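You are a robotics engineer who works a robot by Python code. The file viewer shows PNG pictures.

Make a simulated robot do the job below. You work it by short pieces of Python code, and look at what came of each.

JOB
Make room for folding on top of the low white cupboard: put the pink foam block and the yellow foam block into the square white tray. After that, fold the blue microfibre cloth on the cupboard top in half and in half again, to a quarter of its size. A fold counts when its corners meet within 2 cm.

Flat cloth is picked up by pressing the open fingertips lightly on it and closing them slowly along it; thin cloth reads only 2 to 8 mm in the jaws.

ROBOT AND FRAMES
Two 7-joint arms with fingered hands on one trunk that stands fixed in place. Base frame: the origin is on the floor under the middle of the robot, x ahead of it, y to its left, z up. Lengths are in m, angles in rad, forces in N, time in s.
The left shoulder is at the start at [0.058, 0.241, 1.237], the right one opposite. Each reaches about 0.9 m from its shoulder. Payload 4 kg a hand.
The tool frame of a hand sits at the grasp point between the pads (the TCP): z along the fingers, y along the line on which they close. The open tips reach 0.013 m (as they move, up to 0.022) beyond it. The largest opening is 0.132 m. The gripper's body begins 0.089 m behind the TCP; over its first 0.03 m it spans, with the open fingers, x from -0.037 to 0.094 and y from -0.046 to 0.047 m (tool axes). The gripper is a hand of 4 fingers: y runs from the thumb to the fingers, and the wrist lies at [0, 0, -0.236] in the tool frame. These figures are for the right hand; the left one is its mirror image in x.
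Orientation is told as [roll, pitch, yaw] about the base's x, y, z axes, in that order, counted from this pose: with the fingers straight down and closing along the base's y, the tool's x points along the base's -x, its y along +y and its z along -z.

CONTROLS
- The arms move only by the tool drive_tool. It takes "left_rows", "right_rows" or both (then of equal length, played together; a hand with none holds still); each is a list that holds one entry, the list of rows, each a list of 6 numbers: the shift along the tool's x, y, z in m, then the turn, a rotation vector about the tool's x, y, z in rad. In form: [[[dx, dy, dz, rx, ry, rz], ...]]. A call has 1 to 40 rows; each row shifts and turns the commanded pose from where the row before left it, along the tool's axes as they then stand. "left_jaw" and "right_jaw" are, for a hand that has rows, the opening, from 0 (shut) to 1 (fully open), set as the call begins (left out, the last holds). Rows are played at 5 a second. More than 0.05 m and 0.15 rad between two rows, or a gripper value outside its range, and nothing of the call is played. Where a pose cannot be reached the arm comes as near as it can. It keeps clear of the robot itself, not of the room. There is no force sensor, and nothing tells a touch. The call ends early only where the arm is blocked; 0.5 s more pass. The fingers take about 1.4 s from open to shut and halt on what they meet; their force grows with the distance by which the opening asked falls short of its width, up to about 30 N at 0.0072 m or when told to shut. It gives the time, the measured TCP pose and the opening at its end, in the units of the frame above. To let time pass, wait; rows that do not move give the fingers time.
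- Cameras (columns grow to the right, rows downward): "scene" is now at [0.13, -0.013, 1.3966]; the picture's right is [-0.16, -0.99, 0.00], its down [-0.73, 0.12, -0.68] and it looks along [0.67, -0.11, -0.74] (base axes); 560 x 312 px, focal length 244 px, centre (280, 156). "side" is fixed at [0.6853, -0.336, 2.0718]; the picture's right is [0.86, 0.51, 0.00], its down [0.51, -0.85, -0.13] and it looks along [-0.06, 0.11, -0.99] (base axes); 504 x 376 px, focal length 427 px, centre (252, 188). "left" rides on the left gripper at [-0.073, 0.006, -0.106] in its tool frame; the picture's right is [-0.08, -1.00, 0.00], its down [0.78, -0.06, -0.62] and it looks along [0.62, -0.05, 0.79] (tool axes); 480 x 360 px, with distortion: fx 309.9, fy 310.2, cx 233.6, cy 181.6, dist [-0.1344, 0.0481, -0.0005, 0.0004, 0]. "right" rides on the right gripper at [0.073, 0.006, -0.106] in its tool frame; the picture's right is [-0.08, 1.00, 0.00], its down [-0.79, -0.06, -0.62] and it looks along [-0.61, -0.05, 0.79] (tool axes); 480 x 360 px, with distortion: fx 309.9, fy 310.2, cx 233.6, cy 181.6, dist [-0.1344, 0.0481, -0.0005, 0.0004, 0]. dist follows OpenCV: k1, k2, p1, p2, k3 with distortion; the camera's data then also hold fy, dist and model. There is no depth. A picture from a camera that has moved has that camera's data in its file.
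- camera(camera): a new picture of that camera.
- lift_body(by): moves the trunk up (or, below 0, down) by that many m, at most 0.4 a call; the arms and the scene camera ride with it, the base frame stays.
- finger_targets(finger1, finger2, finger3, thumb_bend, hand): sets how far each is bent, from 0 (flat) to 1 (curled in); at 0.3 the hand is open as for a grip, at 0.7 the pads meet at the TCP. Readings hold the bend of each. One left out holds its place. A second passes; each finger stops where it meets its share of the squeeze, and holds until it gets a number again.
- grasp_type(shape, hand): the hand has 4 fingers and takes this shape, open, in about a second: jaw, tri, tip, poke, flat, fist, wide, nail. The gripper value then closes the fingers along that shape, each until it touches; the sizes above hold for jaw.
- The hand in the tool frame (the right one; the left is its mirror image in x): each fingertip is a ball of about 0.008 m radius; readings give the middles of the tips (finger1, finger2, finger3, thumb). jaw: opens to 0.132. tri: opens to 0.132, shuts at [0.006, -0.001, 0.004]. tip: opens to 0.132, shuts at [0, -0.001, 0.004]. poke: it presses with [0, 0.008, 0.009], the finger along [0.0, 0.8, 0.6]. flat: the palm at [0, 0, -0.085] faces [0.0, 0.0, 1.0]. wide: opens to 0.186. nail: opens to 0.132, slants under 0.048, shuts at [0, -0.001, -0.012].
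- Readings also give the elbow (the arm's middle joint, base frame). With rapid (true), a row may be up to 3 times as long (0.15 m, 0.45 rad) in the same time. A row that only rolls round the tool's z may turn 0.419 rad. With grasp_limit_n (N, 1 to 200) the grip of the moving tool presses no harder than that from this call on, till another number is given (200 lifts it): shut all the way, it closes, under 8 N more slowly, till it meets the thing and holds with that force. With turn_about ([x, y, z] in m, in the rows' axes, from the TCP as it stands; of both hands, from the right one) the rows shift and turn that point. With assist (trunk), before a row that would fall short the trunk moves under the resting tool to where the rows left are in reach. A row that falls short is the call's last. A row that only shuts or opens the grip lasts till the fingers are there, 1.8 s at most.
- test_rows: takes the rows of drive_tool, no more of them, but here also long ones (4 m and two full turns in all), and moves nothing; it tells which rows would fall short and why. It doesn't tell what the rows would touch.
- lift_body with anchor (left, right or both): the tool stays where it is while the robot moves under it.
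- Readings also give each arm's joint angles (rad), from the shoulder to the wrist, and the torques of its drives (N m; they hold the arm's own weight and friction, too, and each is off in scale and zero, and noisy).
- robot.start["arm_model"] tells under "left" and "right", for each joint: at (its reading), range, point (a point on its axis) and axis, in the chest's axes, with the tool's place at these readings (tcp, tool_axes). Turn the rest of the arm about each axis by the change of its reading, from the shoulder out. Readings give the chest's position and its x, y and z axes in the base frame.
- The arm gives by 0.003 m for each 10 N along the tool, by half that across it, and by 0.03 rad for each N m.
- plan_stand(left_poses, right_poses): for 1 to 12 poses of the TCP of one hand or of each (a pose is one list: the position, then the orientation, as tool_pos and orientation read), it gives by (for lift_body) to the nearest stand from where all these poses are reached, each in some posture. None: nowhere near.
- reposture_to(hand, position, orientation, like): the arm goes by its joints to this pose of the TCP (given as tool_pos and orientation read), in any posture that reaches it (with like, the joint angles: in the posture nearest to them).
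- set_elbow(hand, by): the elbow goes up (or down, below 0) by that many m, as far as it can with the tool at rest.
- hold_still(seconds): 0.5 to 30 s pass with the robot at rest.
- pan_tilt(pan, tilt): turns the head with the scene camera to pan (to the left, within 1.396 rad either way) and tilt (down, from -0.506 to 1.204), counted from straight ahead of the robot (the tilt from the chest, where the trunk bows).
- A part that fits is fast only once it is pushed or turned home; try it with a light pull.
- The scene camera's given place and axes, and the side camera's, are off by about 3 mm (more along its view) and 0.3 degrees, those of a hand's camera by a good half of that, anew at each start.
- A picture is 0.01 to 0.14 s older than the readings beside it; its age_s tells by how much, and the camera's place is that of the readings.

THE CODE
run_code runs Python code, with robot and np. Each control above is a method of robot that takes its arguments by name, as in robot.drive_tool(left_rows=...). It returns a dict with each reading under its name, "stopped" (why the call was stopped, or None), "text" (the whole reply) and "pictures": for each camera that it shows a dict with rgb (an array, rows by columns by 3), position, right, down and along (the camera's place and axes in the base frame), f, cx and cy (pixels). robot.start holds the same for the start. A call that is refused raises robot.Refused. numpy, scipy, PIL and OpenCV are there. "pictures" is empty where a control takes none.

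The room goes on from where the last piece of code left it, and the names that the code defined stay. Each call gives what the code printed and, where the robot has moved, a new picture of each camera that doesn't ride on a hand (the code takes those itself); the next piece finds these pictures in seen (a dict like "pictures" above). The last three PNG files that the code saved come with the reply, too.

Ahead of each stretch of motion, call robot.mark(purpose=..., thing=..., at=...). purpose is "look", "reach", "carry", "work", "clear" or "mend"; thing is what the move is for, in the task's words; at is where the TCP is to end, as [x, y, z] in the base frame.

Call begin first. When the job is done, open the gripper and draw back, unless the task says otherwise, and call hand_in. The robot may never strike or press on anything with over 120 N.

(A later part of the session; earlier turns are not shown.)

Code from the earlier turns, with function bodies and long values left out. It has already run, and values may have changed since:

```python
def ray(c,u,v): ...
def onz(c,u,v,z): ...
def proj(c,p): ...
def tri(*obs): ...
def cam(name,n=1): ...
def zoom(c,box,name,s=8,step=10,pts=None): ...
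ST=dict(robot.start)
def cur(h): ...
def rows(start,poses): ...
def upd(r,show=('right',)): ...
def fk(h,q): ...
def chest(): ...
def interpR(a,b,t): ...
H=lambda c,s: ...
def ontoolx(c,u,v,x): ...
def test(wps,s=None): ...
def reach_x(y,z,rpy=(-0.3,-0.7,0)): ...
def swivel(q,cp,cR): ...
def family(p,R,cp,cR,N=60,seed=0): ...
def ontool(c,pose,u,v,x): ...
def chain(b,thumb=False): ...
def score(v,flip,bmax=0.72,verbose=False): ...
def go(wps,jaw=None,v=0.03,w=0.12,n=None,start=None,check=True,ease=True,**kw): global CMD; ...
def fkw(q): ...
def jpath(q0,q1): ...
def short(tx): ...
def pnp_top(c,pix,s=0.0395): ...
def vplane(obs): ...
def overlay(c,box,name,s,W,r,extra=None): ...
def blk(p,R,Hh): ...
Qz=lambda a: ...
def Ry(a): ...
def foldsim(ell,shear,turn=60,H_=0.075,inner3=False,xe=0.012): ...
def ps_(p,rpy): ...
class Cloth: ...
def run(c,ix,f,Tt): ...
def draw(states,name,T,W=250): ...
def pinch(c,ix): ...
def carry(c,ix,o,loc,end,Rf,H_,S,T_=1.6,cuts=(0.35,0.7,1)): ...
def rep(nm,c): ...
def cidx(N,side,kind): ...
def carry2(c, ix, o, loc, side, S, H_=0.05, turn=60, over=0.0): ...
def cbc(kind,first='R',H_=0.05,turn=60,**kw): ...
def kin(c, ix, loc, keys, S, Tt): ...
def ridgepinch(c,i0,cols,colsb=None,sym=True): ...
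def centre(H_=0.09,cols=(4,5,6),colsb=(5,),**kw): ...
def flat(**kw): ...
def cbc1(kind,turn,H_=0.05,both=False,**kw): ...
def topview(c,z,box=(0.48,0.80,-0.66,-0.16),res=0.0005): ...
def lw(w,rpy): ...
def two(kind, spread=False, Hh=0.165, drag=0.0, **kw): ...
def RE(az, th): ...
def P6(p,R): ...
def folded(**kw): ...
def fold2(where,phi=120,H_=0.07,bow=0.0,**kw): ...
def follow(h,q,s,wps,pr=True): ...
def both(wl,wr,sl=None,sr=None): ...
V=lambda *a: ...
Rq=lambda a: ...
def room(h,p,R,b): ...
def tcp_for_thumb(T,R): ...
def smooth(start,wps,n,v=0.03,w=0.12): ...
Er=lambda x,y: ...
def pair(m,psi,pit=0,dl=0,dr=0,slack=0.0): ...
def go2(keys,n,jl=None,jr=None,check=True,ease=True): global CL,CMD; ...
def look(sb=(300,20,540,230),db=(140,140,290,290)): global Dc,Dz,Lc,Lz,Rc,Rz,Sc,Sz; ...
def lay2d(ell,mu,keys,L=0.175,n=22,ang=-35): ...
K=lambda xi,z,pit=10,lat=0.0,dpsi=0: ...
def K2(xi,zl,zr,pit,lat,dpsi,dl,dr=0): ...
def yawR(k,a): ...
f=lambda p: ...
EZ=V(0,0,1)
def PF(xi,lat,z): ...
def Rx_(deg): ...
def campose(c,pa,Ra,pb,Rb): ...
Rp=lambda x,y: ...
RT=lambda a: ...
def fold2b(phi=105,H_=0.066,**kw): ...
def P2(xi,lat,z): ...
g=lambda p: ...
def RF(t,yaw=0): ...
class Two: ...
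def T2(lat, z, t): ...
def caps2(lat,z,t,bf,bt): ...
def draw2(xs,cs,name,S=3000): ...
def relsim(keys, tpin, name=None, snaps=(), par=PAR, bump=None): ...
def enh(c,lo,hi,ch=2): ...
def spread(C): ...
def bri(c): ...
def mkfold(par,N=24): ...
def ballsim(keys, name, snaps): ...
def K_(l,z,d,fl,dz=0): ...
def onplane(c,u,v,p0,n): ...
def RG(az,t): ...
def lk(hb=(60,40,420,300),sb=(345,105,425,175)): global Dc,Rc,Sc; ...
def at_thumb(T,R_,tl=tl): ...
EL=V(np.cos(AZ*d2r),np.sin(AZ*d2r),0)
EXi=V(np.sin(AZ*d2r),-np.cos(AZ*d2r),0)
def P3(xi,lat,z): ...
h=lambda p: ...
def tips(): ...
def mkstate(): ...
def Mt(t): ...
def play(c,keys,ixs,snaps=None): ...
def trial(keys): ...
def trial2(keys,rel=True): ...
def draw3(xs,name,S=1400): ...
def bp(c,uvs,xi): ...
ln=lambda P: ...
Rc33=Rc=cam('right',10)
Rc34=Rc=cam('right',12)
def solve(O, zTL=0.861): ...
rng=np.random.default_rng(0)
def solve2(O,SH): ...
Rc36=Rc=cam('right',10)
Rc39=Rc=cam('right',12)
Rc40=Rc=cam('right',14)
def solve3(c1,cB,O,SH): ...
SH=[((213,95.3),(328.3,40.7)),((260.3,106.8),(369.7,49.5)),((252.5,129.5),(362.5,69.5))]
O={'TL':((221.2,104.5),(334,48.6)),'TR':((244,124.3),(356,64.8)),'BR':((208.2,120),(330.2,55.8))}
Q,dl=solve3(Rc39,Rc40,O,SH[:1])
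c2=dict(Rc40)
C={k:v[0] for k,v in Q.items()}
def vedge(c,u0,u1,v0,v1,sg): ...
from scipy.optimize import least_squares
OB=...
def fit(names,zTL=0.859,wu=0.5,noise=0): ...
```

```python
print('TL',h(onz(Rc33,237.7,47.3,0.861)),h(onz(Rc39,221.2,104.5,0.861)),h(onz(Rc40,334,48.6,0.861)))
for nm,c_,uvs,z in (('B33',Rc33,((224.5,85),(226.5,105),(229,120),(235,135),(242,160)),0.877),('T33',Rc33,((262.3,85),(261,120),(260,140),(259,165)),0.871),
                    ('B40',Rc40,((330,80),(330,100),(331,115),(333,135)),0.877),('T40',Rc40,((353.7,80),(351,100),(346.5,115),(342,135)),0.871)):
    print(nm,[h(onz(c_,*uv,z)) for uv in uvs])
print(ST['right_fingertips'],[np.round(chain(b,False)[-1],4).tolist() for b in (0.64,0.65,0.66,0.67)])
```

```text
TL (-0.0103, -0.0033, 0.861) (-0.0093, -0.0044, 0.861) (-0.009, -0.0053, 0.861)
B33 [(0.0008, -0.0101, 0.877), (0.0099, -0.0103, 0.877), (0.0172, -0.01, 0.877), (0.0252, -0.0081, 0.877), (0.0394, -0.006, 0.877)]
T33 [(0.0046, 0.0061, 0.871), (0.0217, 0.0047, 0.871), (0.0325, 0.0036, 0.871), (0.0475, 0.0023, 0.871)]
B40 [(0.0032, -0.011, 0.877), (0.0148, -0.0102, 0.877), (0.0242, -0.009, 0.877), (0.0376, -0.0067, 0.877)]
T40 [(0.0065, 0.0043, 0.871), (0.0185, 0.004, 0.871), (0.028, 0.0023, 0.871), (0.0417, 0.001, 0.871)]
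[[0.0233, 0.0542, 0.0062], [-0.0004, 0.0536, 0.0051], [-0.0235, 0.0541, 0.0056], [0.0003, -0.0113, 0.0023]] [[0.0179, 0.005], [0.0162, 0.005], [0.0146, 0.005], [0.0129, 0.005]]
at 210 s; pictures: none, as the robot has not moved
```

```python
tl=np.array(ST['right_fingertips'][3]);RB=RG(47,-6)
wp=[at_thumb(P3(0.016,-0.040,0.915),RG(46.5,-4),tl),at_thumb(P3(0.017,-0.0245,0.890),RB,tl)]
robot.mark(purpose='mend',thing='blue microfibre cloth',at=[float(a) for a in wp[-1][0]])
r=upd(robot.finger_targets(finger1=0.42,finger2=0.66,finger3=0.42,thumb_bend=0.69,hand='right'))
r=go(wp,n=7,start=cur('right'))
print(tips(),ST['right_fingertips'])
Rc41=Rc=cam('right',10);Sc=cam('scene',8);P41=cur('right')
zoom(enh(Rc,30,170),(175,55,320,195),'a.png',8,5);zoom(enh(Sc,30,200),(342,118,402,166),'b.png',18,5)
```

```text
t 211.0 stopped None
right [0.5687, -0.2931, 0.9321] [  0.2   0.1 -44.4] gap 0.0544 bend [0.42, 0.56, 0.42, 0.69] 
  q [2.922, 0.625, 0.408, 1.869, -0.866, -1.054, -0.215] elbow [0.3175, -0.4304, 1.3081] 
  tq [12.74, -4.23, 4.06, -4.32, 0.07, 0.06, -0.08]
t 213.0 stopped None
right [0.607, -0.2601, 0.8906] [  5.7   0.  -42.9] gap 0.0544 bend [0.42, 0.66, 0.42, 0.69] 
  q [2.751, 0.595, 0.476, 1.805, -0.908, -0.904, -0.202] elbow [0.3543, -0.4198, 1.2799] 
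  tq [14.35, -3.83, 3.85, -3.75, 0.03, 0.22, -0.05]
rows (7, np.float64(0.013), np.float64(0.023)) err [ 0.0009 -0.0014 -0.0029] [-0.2  0.2  0.1] ["right joints allow a turn about the tool's z of: [4.363, -2.967]"]
[(-0.0045, 0.0406, 0.8898), (0.0182, 0.0021, 0.887), (0.0423, 0.0405, 0.8904), (0.0186, -0.0249, 0.8872)] [[0.0233, 0.0542, 0.0062], [0.0007, 0.0156, 0.0052], [-0.0235, 0.0541, 0.0056], [0.0003, -0.0113, 0.0023]]
at 213 s; pictures: scene, side, a.png, b.png
```

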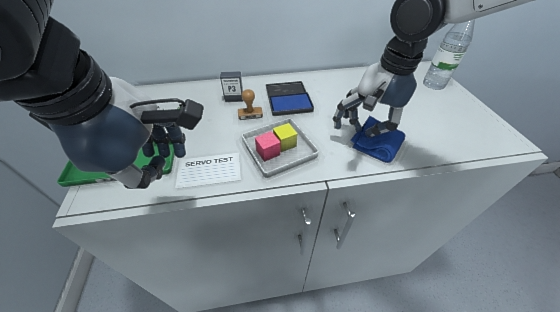

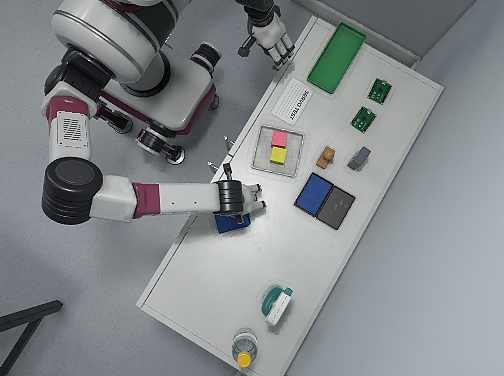

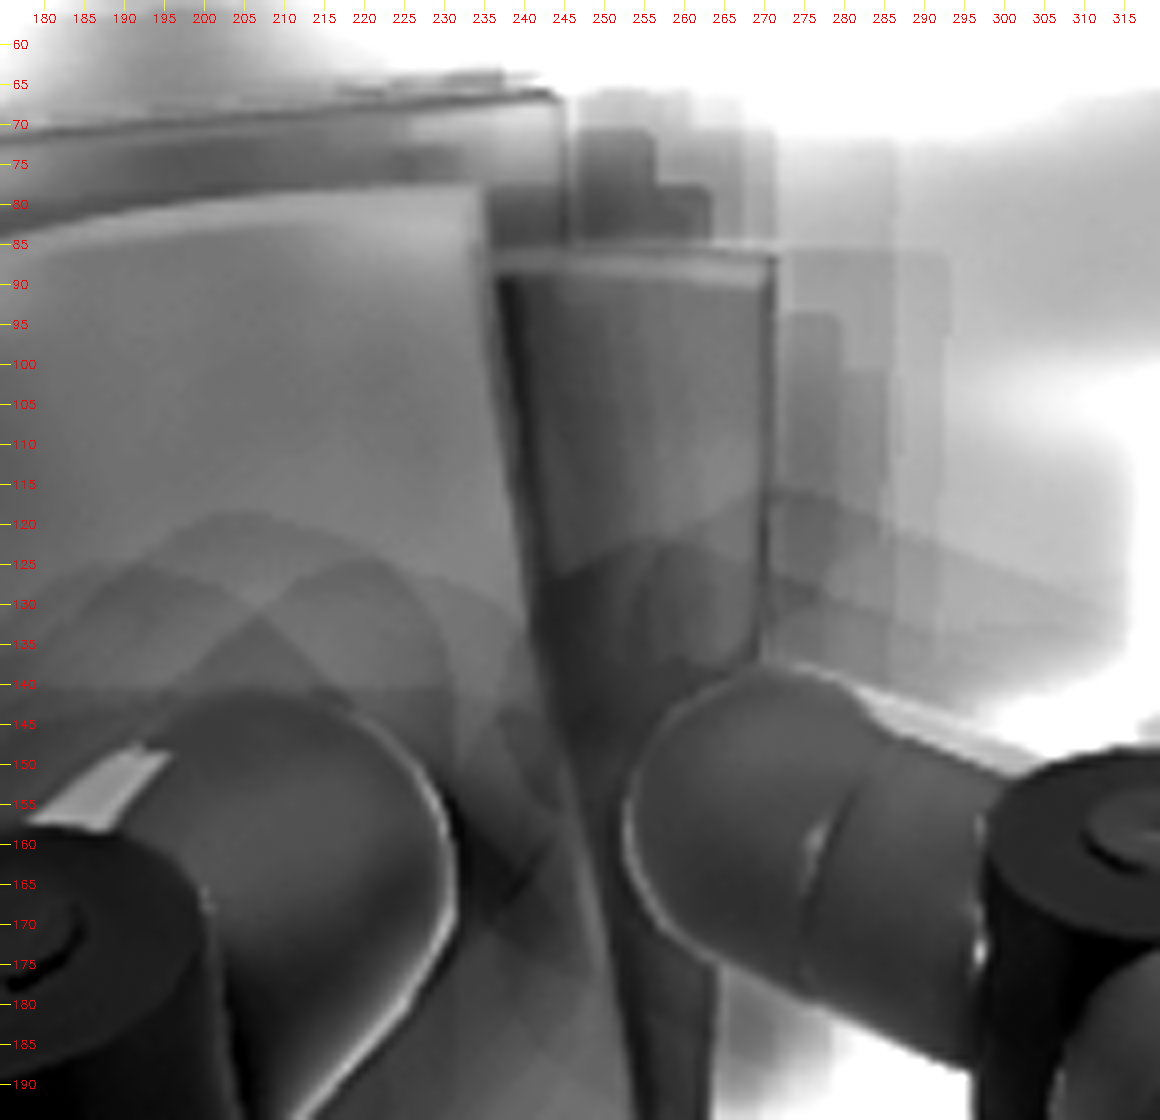

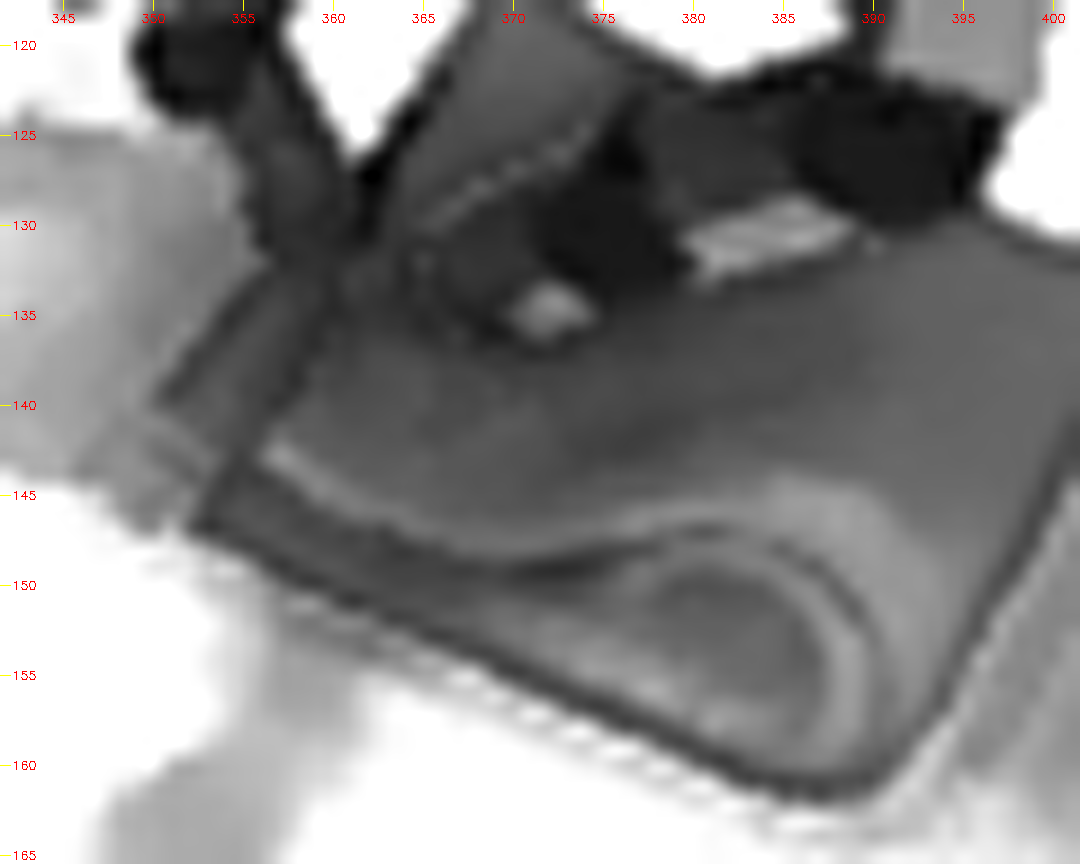

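```python
cc=dict(Rc);cc['position']=np.array(Rc['position'])+EZ*0.002
print('TL',h(onz(cc,244.5,67.5,0.861)),'BR',h(onz(cc,234,80,0.8765)),'TR',h(onz(cc,270.5,88,0.8713)))
print('B edge',[h(onz(cc,*uv,0.877)) for uv in ((240.3,125),(243,142),(247,160))])
print('T edge',[h(onz(cc,*uv,0.871)) for uv in ((270,120),(269.3,135),(264,178))])
print(tips())
```

```text
TL (-0.0095, -0.0046, 0.861) BR (-0.0097, -0.011, 0.8765) TR (-0.0025, 0.0052, 0.8713)
B edge [(0.011, -0.0097, 0.877), (0.0199, -0.009, 0.877), (0.0302, -0.0076, 0.877)]
T edge [(0.0133, 0.0049, 0.871), (0.0213, 0.0045, 0.871), (0.047, 0.0015, 0.871)]
[(-0.0045, 0.0406, 0.8898), (0.0182, 0.0021, 0.887), (0.0423, 0.0405, 0.8904), (0.0186, -0.0249, 0.8872)]
at 213 s; pictures: none, as the robot has not moved
```

```python
s=cur('right')
ps=[(s[0]-EZ*d,s[1]) for d in (0.005,0.0095,0.0125)]
robot.mark(purpose='mend',thing='blue microfibre cloth',at=[float(a) for a in ps[-1][0]])
r=upd(robot.drive_tool(right_rows=[rows(s,ps)]));CMD=ps[-1]
print(tips())
Rc42=Rc=cam('right',10);Sc=cam('scene',8);P42=cur('right')
zoom(enh(Rc,30,170),(175,65,320,215),'a.png',8,5);zoom(enh(Sc,30,200),(342,118,402,166),'b.png',18,5)
```

```text
t 213.9 stopped None
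right [0.6061, -0.259, 0.8787] [  5.7   0.  -42.9] gap 0.0548 bend [0.42, 0.66, 0.42, 0.69] 
  q [2.733, 0.588, 0.466, 1.812, -0.92, -0.874, -0.195] elbow [0.3595, -0.4226, 1.2785] 
  tq [14.18, -3.58, 4.01, -3.64, 0.06, 0.19, -0.06]
[(-0.0059, 0.0408, 0.8779), (0.0167, 0.0023, 0.8751), (0.0409, 0.0407, 0.8785), (0.0172, -0.0247, 0.8753)]
at 214 s; pictures: scene, side, a.png, b.png
```

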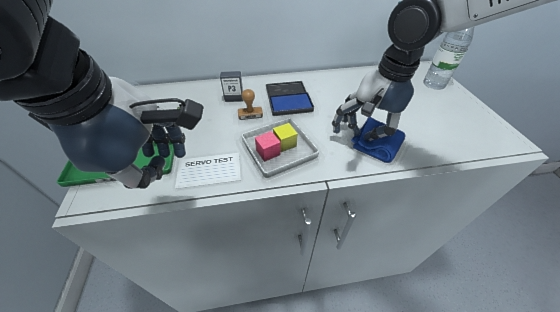

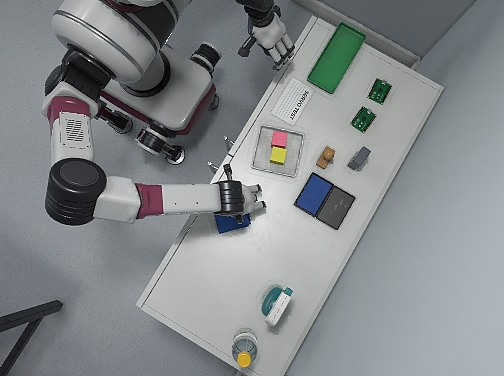

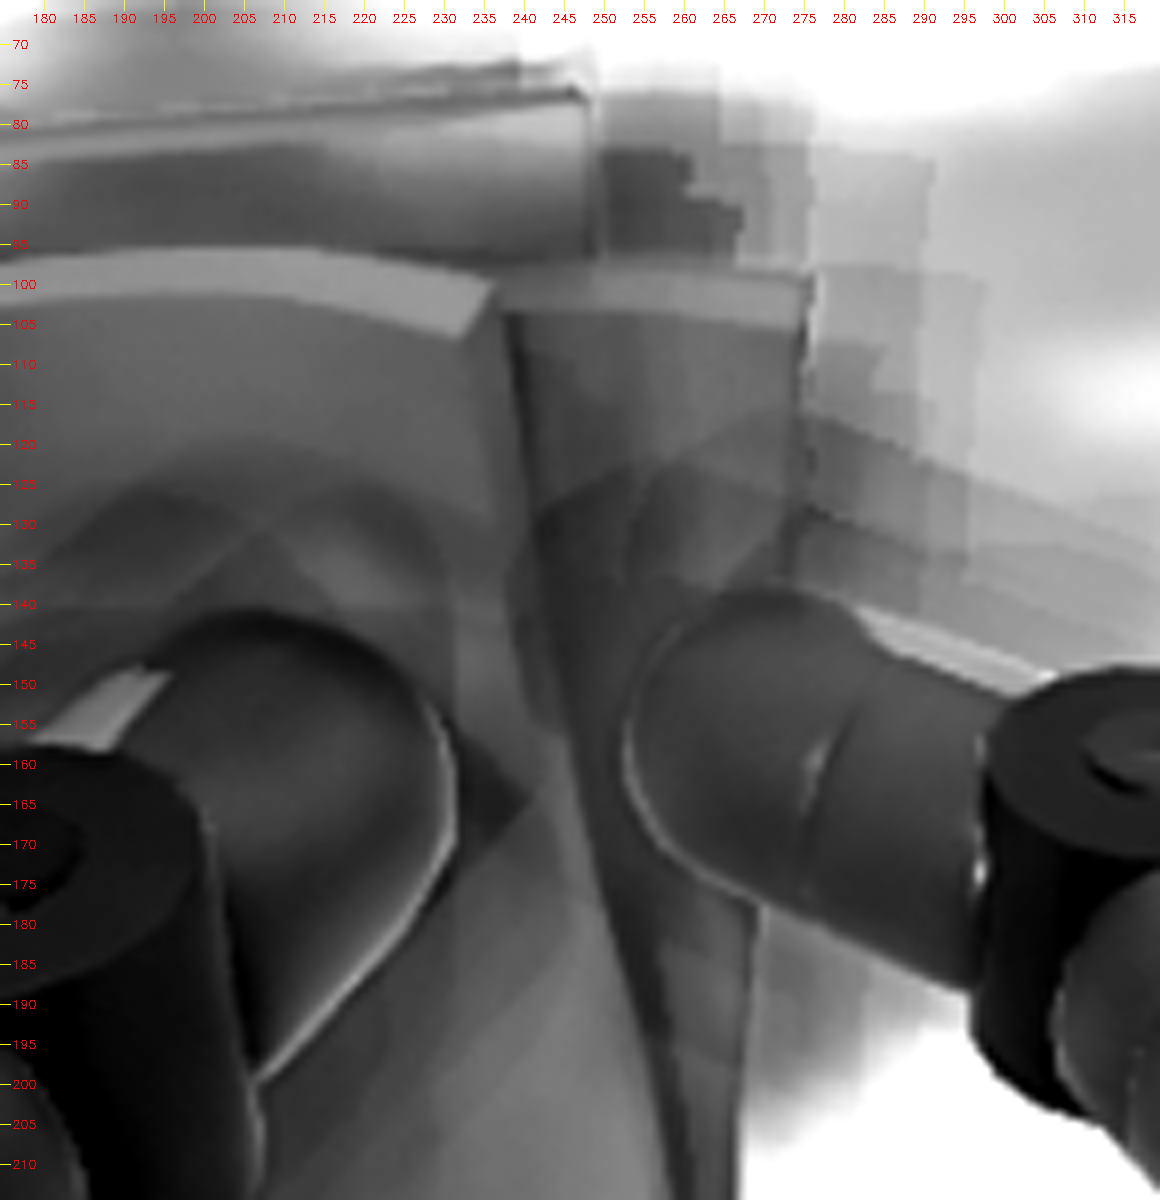

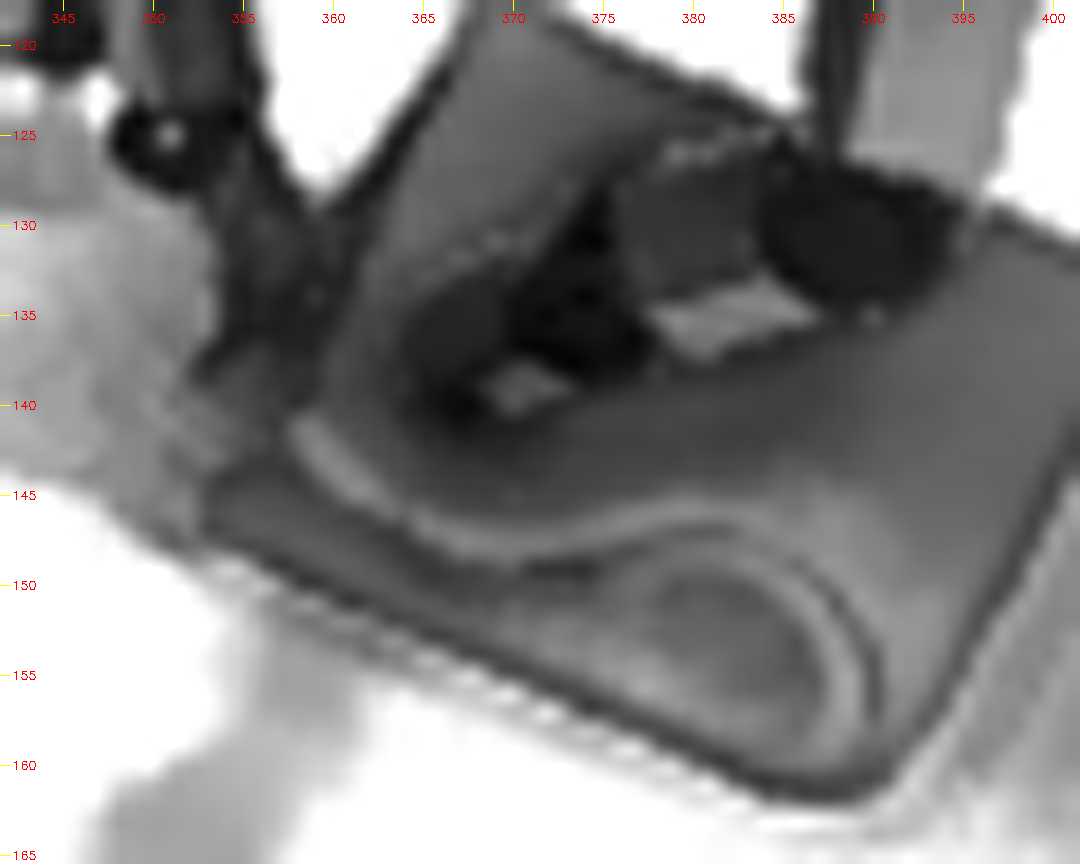

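```python
r=upd(robot.finger_targets(finger1=0.42,finger2=0.695,finger3=0.42,thumb_bend=0.69,hand='right'))
print(tips(),ST['right_fingertips'])
Rc43=Rc=cam('right',10)
zoom(enh(Rc,30,150),(175,65,320,215),'a.png',8,5)
```

```text
t 214.8 stopped None
right [0.606, -0.2591, 0.8789] [  5.7   0.  -42.9] gap 0.0548 bend [0.42, 0.69, 0.42, 0.69] 
  q [2.733, 0.59, 0.466, 1.812, -0.92, -0.874, -0.195] elbow [0.3571, -0.4236, 1.2771] 
  tq [14.12, -2.87, 4.02, -3.83, 0.09, 0.12, -0.09]
[(-0.0059, 0.0407, 0.8781), (0.0175, -0.0038, 0.8746), (0.0409, 0.0406, 0.8787), (0.0172, -0.0249, 0.8755)] [[0.0233, 0.0542, 0.0062], [0.0, 0.0096, 0.0053], [-0.0235, 0.0541, 0.0056], [0.0003, -0.0113, 0.0023]]
at 215 s; pictures: scene, side, a.png
```

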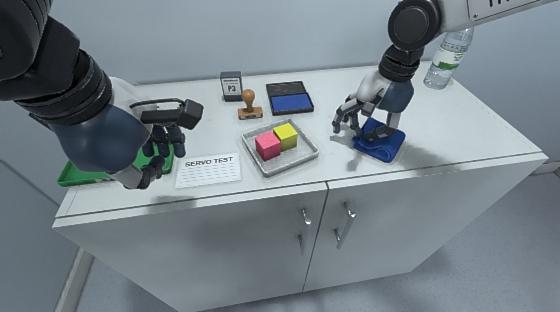

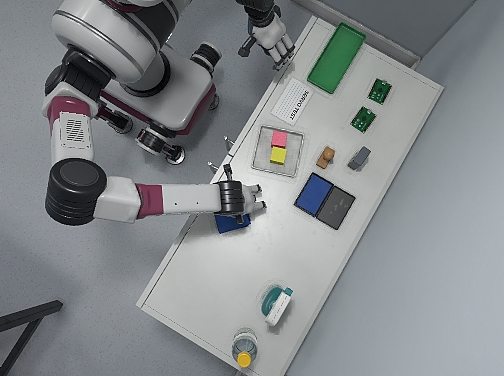

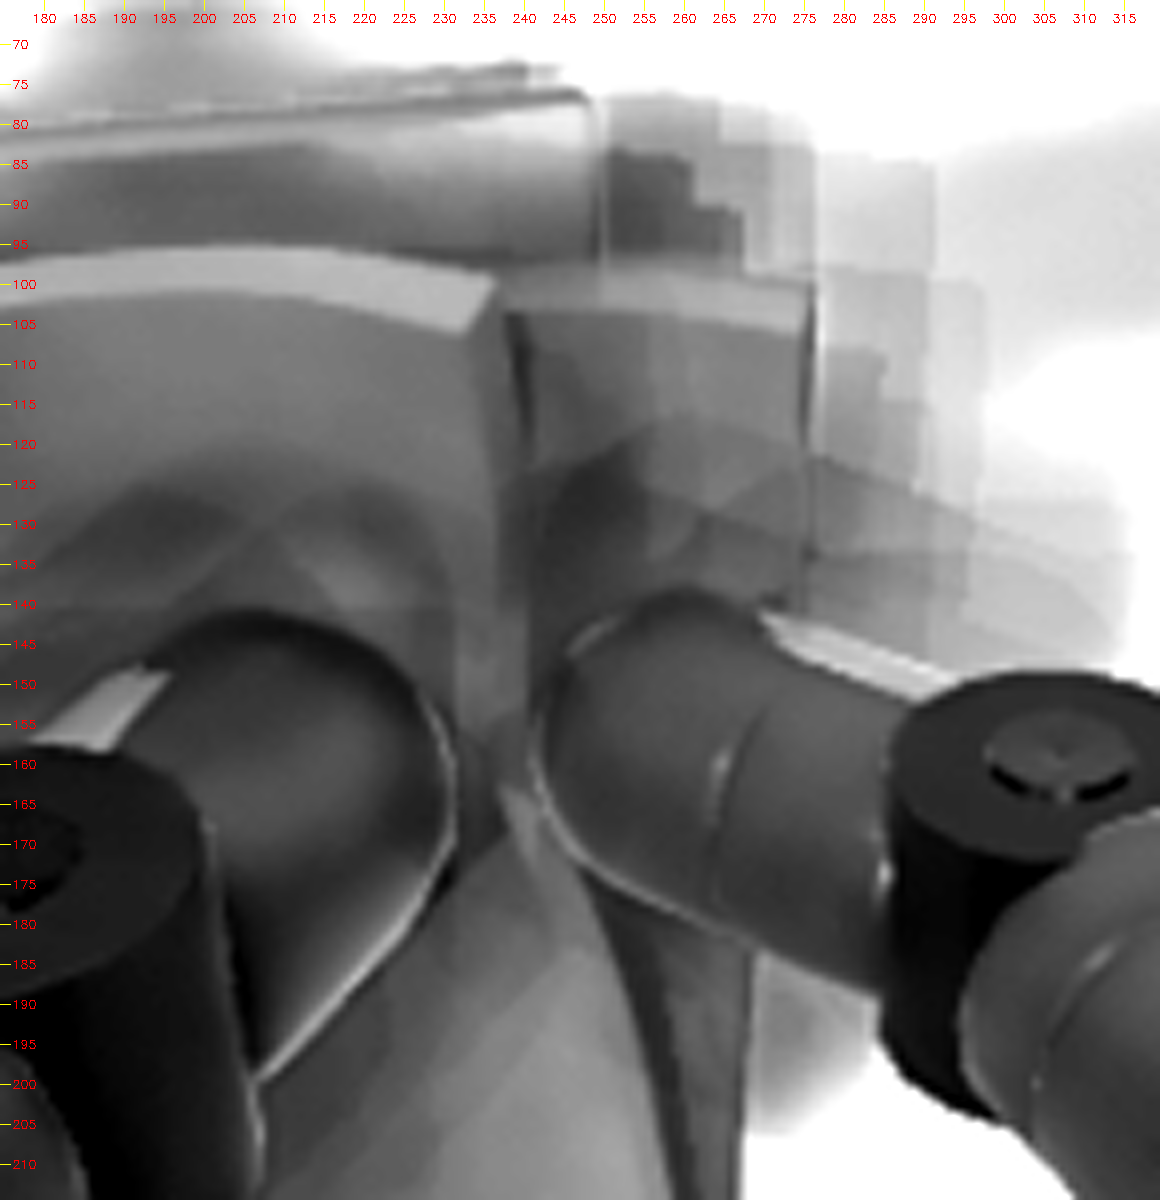

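```python
r=upd(robot.finger_targets(finger1=0.42,finger2=0.75,finger3=0.42,thumb_bend=0.70,hand='right'))
print(tips(),ST['right_fingertips'])
Rc44=cam('right',4);P44=cur('right');FT44=ST['right_fingertips']
s=cur('right');pc=(np.array(FT44[1])+np.array(FT44[3]))/2;Pc=s[0]+s[1]@pc
ps=[at_thumb(Pc+EZ*d+EL*l+EXi*x_,RG(47,t),pc) for d,l,x_,t in ((0.004,0,0,-4),(0.009,0.001,0.001,0),(0.013,0.003,0.002,4))]
robot.mark(purpose='work',thing='blue microfibre cloth',at=[float(a) for a in ps[-1][0]])
r=upd(robot.drive_tool(right_rows=[rows(s,ps)]));CMD=ps[-1]
print(tips(),ST['right_fingertips'])
Rc45=Rc=cam('right',8);Sc45=Sc=cam('scene',8);P45=cur('right')
zoom(enh(Rc44,30,150),(175,65,320,215),'c.png',7,5);zoom(bri(Rc),(30,30,350,270),'a.png',4,20);zoom(enh(Sc,30,200),(342,118,402,166),'b.png',18,5)
```

```text
t 215.7 stopped None
right [0.6059, -0.2591, 0.879] [  5.7   0.  -42.9] gap 0.0542 bend [0.42, 0.73, 0.42, 0.7] 
  q [2.733, 0.59, 0.466, 1.812, -0.92, -0.874, -0.195] elbow [0.3571, -0.4236, 1.2771] 
  tq [13.93, -3.43, 4.03, -3.9, 0.12, 0.17, -0.08]
[(-0.006, 0.0406, 0.8782), (0.0178, -0.0107, 0.879), (0.0408, 0.0405, 0.8788), (0.0172, -0.0247, 0.8731)] [[0.0233, 0.0542, 0.0062], [-0.0004, 0.0032, 0.0003], [-0.0235, 0.0541, 0.0056], [0.0002, -0.0113, 0.0048]]
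t 216.7 stopped None
right [0.6116, -0.2582, 0.8914] [ -4.    0.1 -42.9] gap 0.0543 bend [0.42, 0.73, 0.42, 0.7] 
  q [2.69, 0.468, 0.496, 1.674, -0.843, -1.061, -0.22] elbow [0.3831, -0.382, 1.2838] 
  tq [14.98, -2.38, 3.25, -4.44, 0.01, -0.06, -0.07]
[(-0.0024, 0.0442, 0.8815), (0.0213, -0.007, 0.8912), (0.0444, 0.0442, 0.8821), (0.0208, -0.021, 0.8874)] [[0.0233, 0.0542, 0.0062], [-0.0004, 0.0024, 0.0], [-0.0235, 0.0541, 0.0056], [0.0002, -0.0113, 0.0048]]
at 217 s; pictures: scene, side, c.png, a.png, b.png
```

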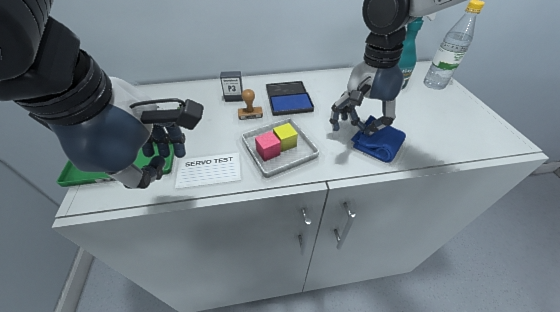

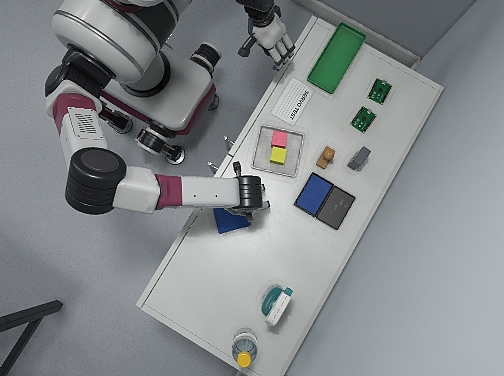

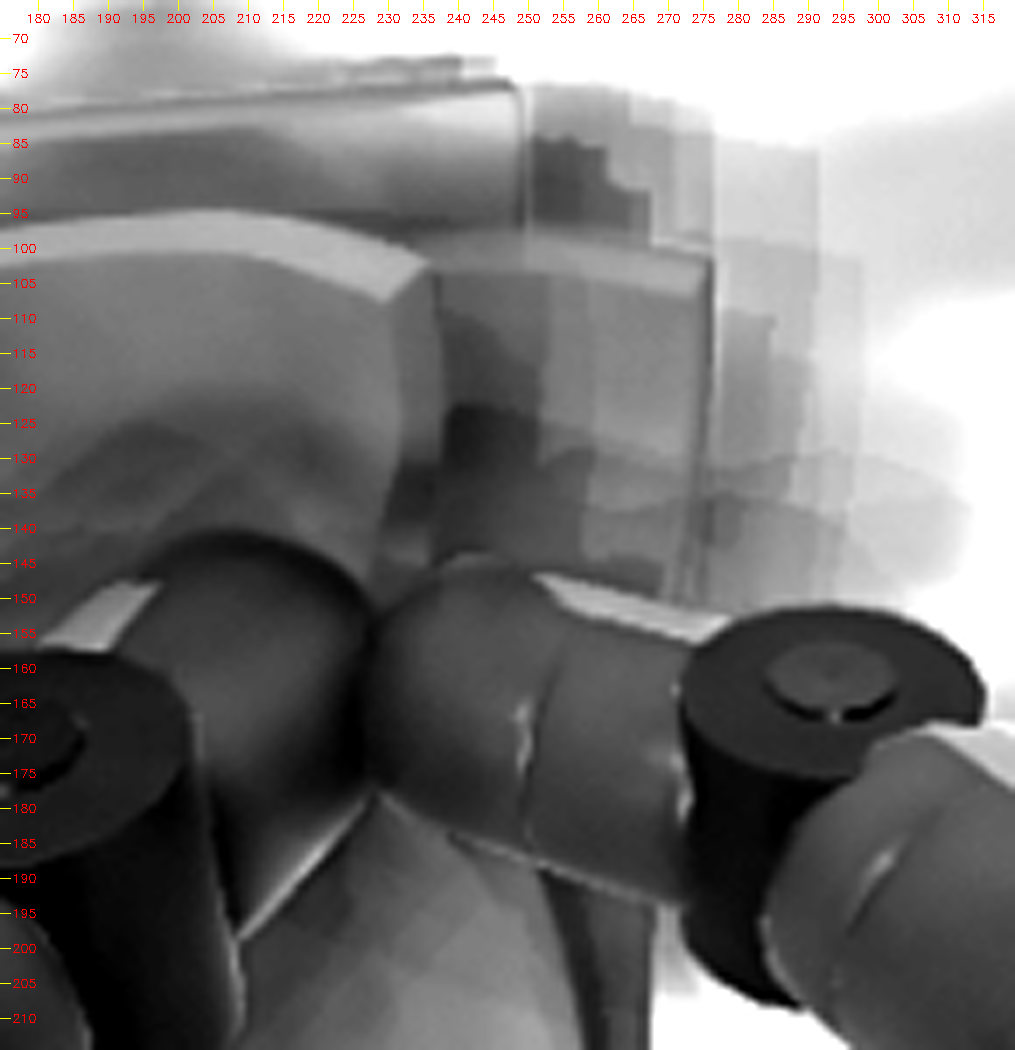

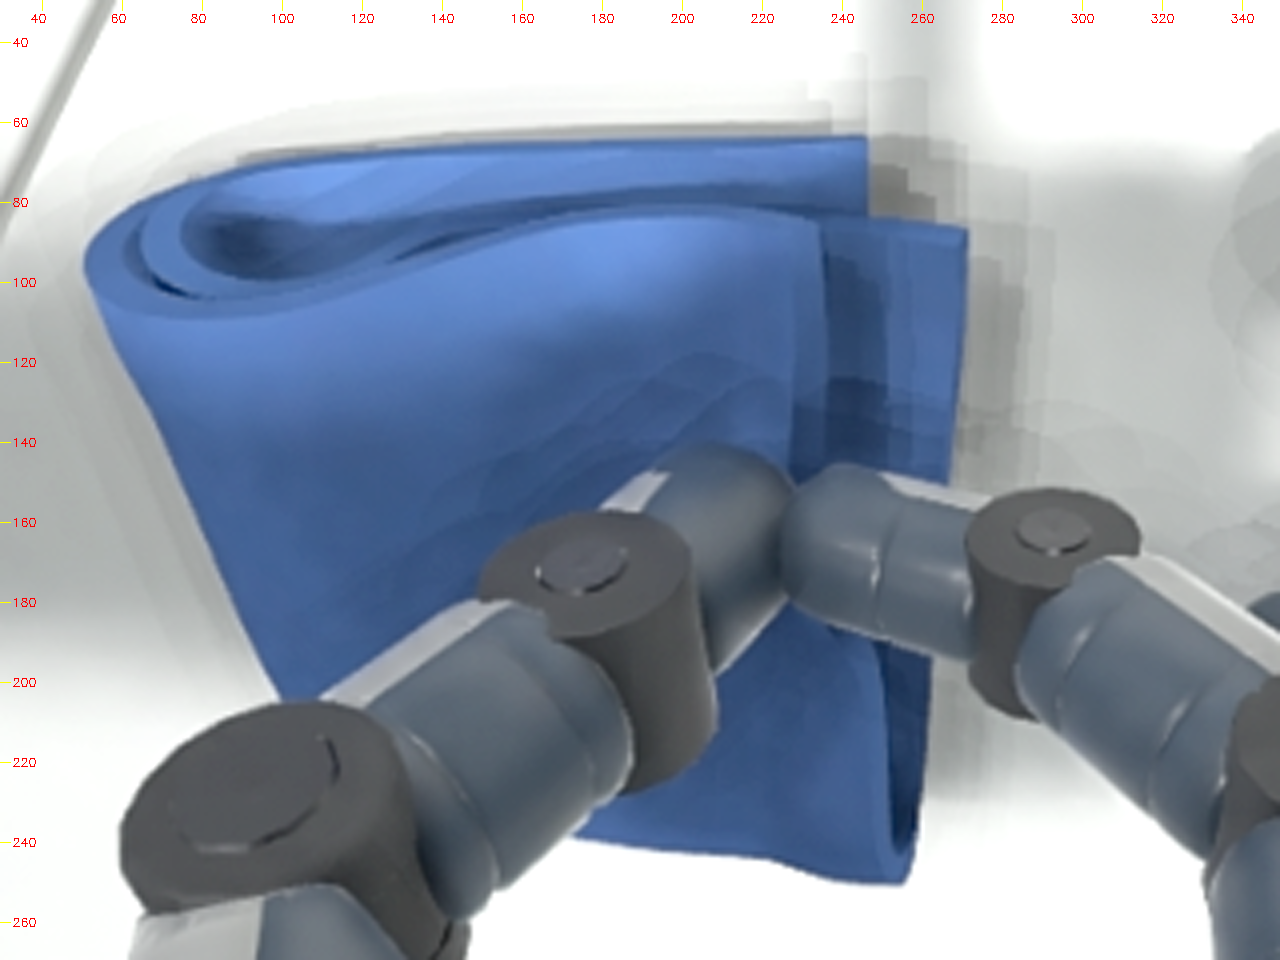

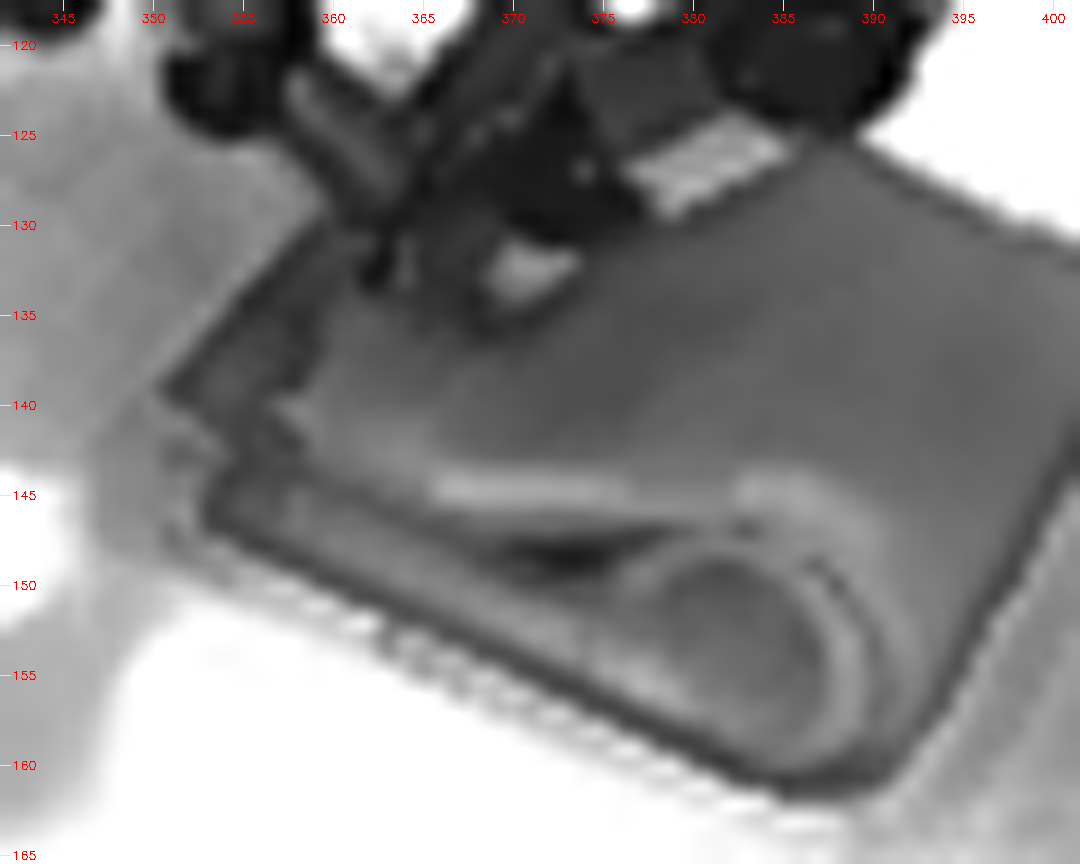

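```python
TL44=onz(Rc44,249,77.5,0.861);TL45=onz(Rc45,246,64.5,0.861)
tl=np.array(FT44[3]);T44=P44[0]+P44[1]@tl;p,R=cur('right')
print('thumb-TL at pickup',np.round(np.array(h(T44))-h(TL44),4),'now',np.round(np.array(h(p+R@tl))-h(TL45),4))
q,e=tri((Rc,231,85),(Sc,357.7,140.2));print('BR',h(q),e,'TL',h(TL45))
GT=TL45+(T44-TL44)+EL*0.0075+EXi*0.004;GT[2]=0.8765;print(h(GT))
E12=at_thumb(GT+EZ*0.0105,RG(46,4),tl)
robot.mark(purpose='work',thing='blue microfibre cloth',at=[float(a) for a in E12[0]])
r=go([E12],n=2,ease=False,start=(p,R))
print(tips())
Rc46=Rc=cam('right',8);Sc46=Sc=cam('scene',8);P46=cur('right')
zoom(bri(Rc),(30,30,350,270),'a.png',4,20);zoom(enh(Sc,30,200),(342,118,402,166),'b.png',18,5)
```

```text
thumb-TL at pickup [ 0.0272 -0.0198  0.0121] now [ 0.0297 -0.0166  0.0264]
BR (-0.0064, -0.0098, 0.8785) [0.0001, 0.0001] TL (-0.0089, -0.0044, 0.861)
(0.0223, -0.0167, 0.8765)
t 217.4 stopped None
right [0.615, -0.2556, 0.8914] [ -3.9   0.1 -44.1] gap 0.0543 bend [0.42, 0.73, 0.42, 0.7] 
  q [2.679, 0.457, 0.496, 1.658, -0.833, -1.063, -0.209] elbow [0.382, -0.3798, 1.2801] 
  tq [15.26, -2.0, 3.57, -4.46, 0.05, 0.05, -0.07]
rows (2, np.float64(0.002), np.float64(0.009)) err [-0.0008  0.0007  0.0004] [ 0.1 -0.  -0.1] ["right joints allow a turn about the tool's z of: [4.014, -2.967]"]
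[(-0.0006, 0.0489, 0.8816), (0.0221, -0.0028, 0.8912), (0.0461, 0.048, 0.8821), (0.0212, -0.0167, 0.8874)]
at 217 s; pictures: scene, side, a.png, b.png
```

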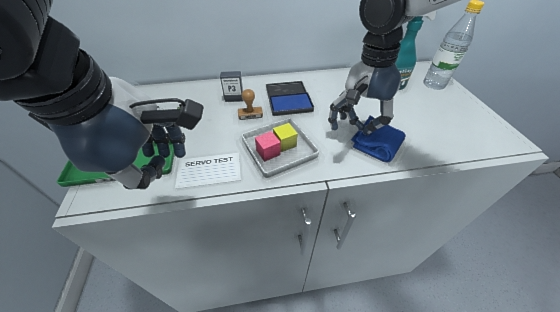

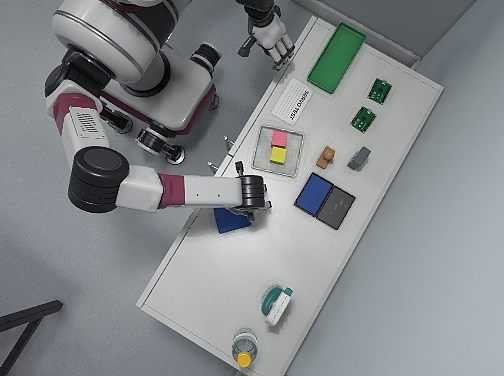

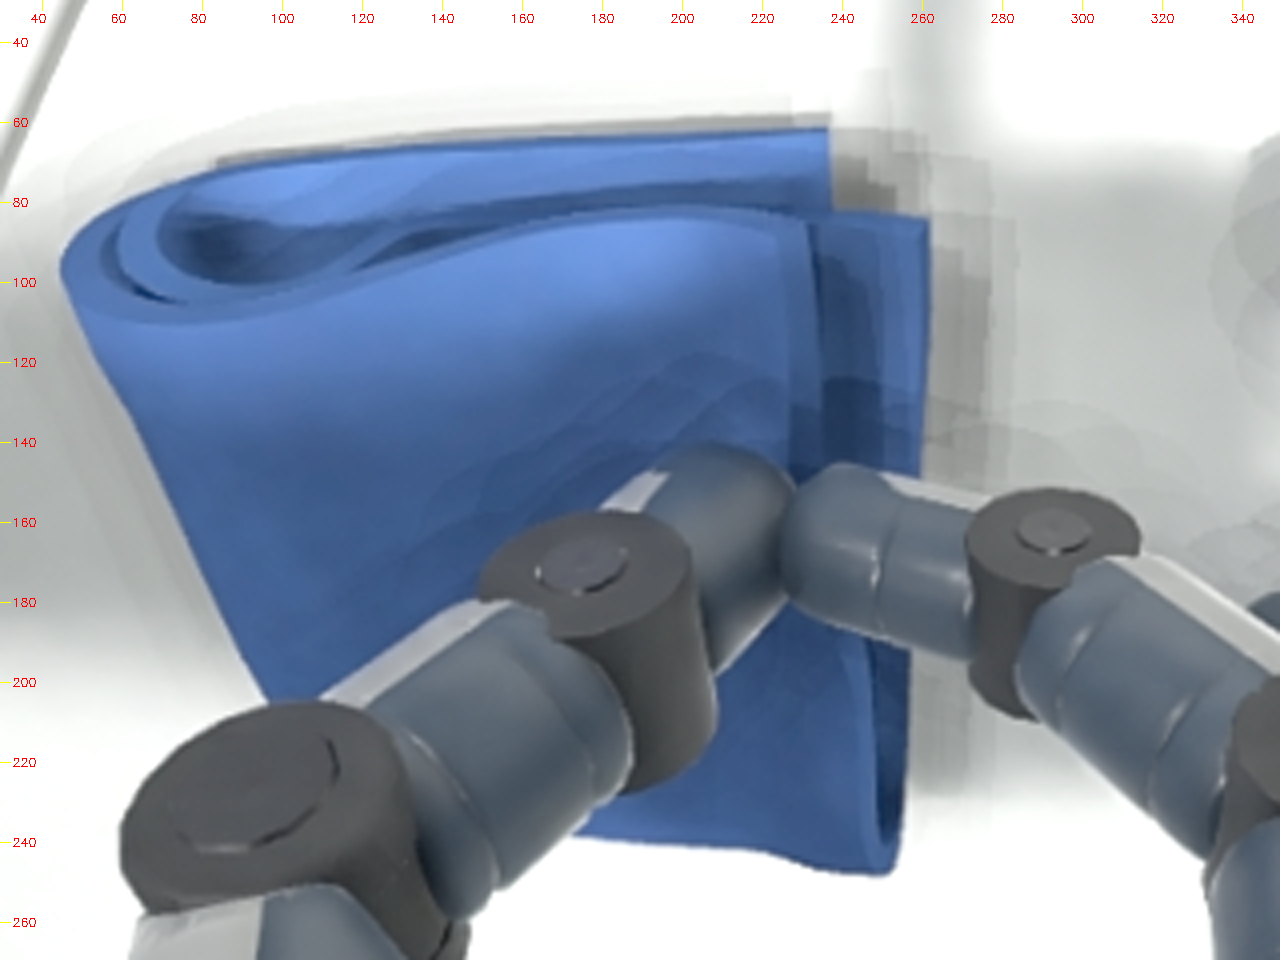

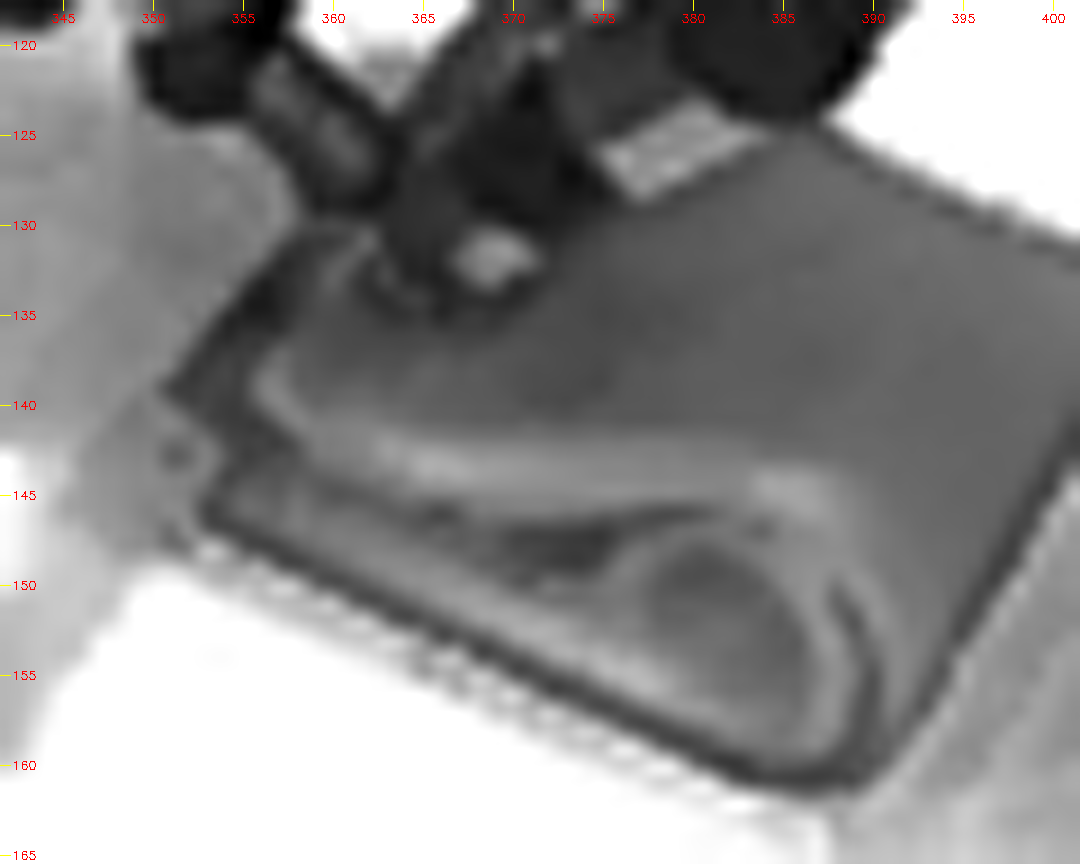

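```python
p,R=cur('right');Tn=p+R@tl
ps=[at_thumb(Tn+EL*l+EXi*l*0.7-EZ*d,RG(46,t),tl) for l,d,t in ((0.0004,0.004,1),(0.0008,0.0085,-4),(0.001,0.0122,-8))]
robot.mark(purpose='work',thing='blue microfibre cloth',at=[float(a) for a in ps[-1][0]])
r=upd(robot.drive_tool(right_rows=[rows((p,R),ps)]));CMD=ps[-1]
robot.mark(purpose='clear',thing='blue microfibre cloth',at=[float(a) for a in ps[-1][0]])
r=upd(robot.finger_targets(finger1=0.42,finger2=0.42,finger3=0.42,thumb_bend=0.70,hand='right'))
print(tips(),ST['right_fingertips'])
Rc47=Rc=cam('right',8);Sc47=Sc=cam('scene',8);P47=cur('right')
zoom(bri(Rc),(30,30,350,270),'a.png',4,20);zoom(enh(Sc,30,200),(342,118,402,166),'b.png',18,5);zoom(enh(Rc,30,170),(200,55,290,130),'c.png',12,5)
```

```text
t 218.4 stopped None
right [0.6171, -0.257, 0.8821] [  8.1   0.1 -44. ] gap 0.0542 bend [0.42, 0.74, 0.42, 0.7] 
  q [2.731, 0.593, 0.464, 1.798, -0.906, -0.84, -0.197] elbow [0.3587, -0.4197, 1.2796] 
  tq [14.47, -3.06, 3.97, -3.76, 0.09, 0.27, -0.1]
t 219.7 stopped None
right [0.6168, -0.257, 0.8819] [  8.    0.1 -44. ] gap 0.0532 bend [0.42, 0.58, 0.42, 0.7] 
  q [2.73, 0.593, 0.464, 1.798, -0.906, -0.841, -0.197] elbow [0.3587, -0.4197, 1.2796] 
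  tq [14.34, -3.47, 4.25, -3.96, 0.1, 0.25, -0.09]
[(0.0016, 0.05, 0.8833), (0.0238, 0.0234, 0.8785), (0.0484, 0.049, 0.8838), (0.024, -0.015, 0.8764)] [[0.0233, 0.0542, 0.0062], [0.0006, 0.0276, 0.0073], [-0.0235, 0.0541, 0.0056], [-0.0002, -0.0107, 0.0041]]
at 220 s; pictures: scene, side, a.png, b.png, c.png
```

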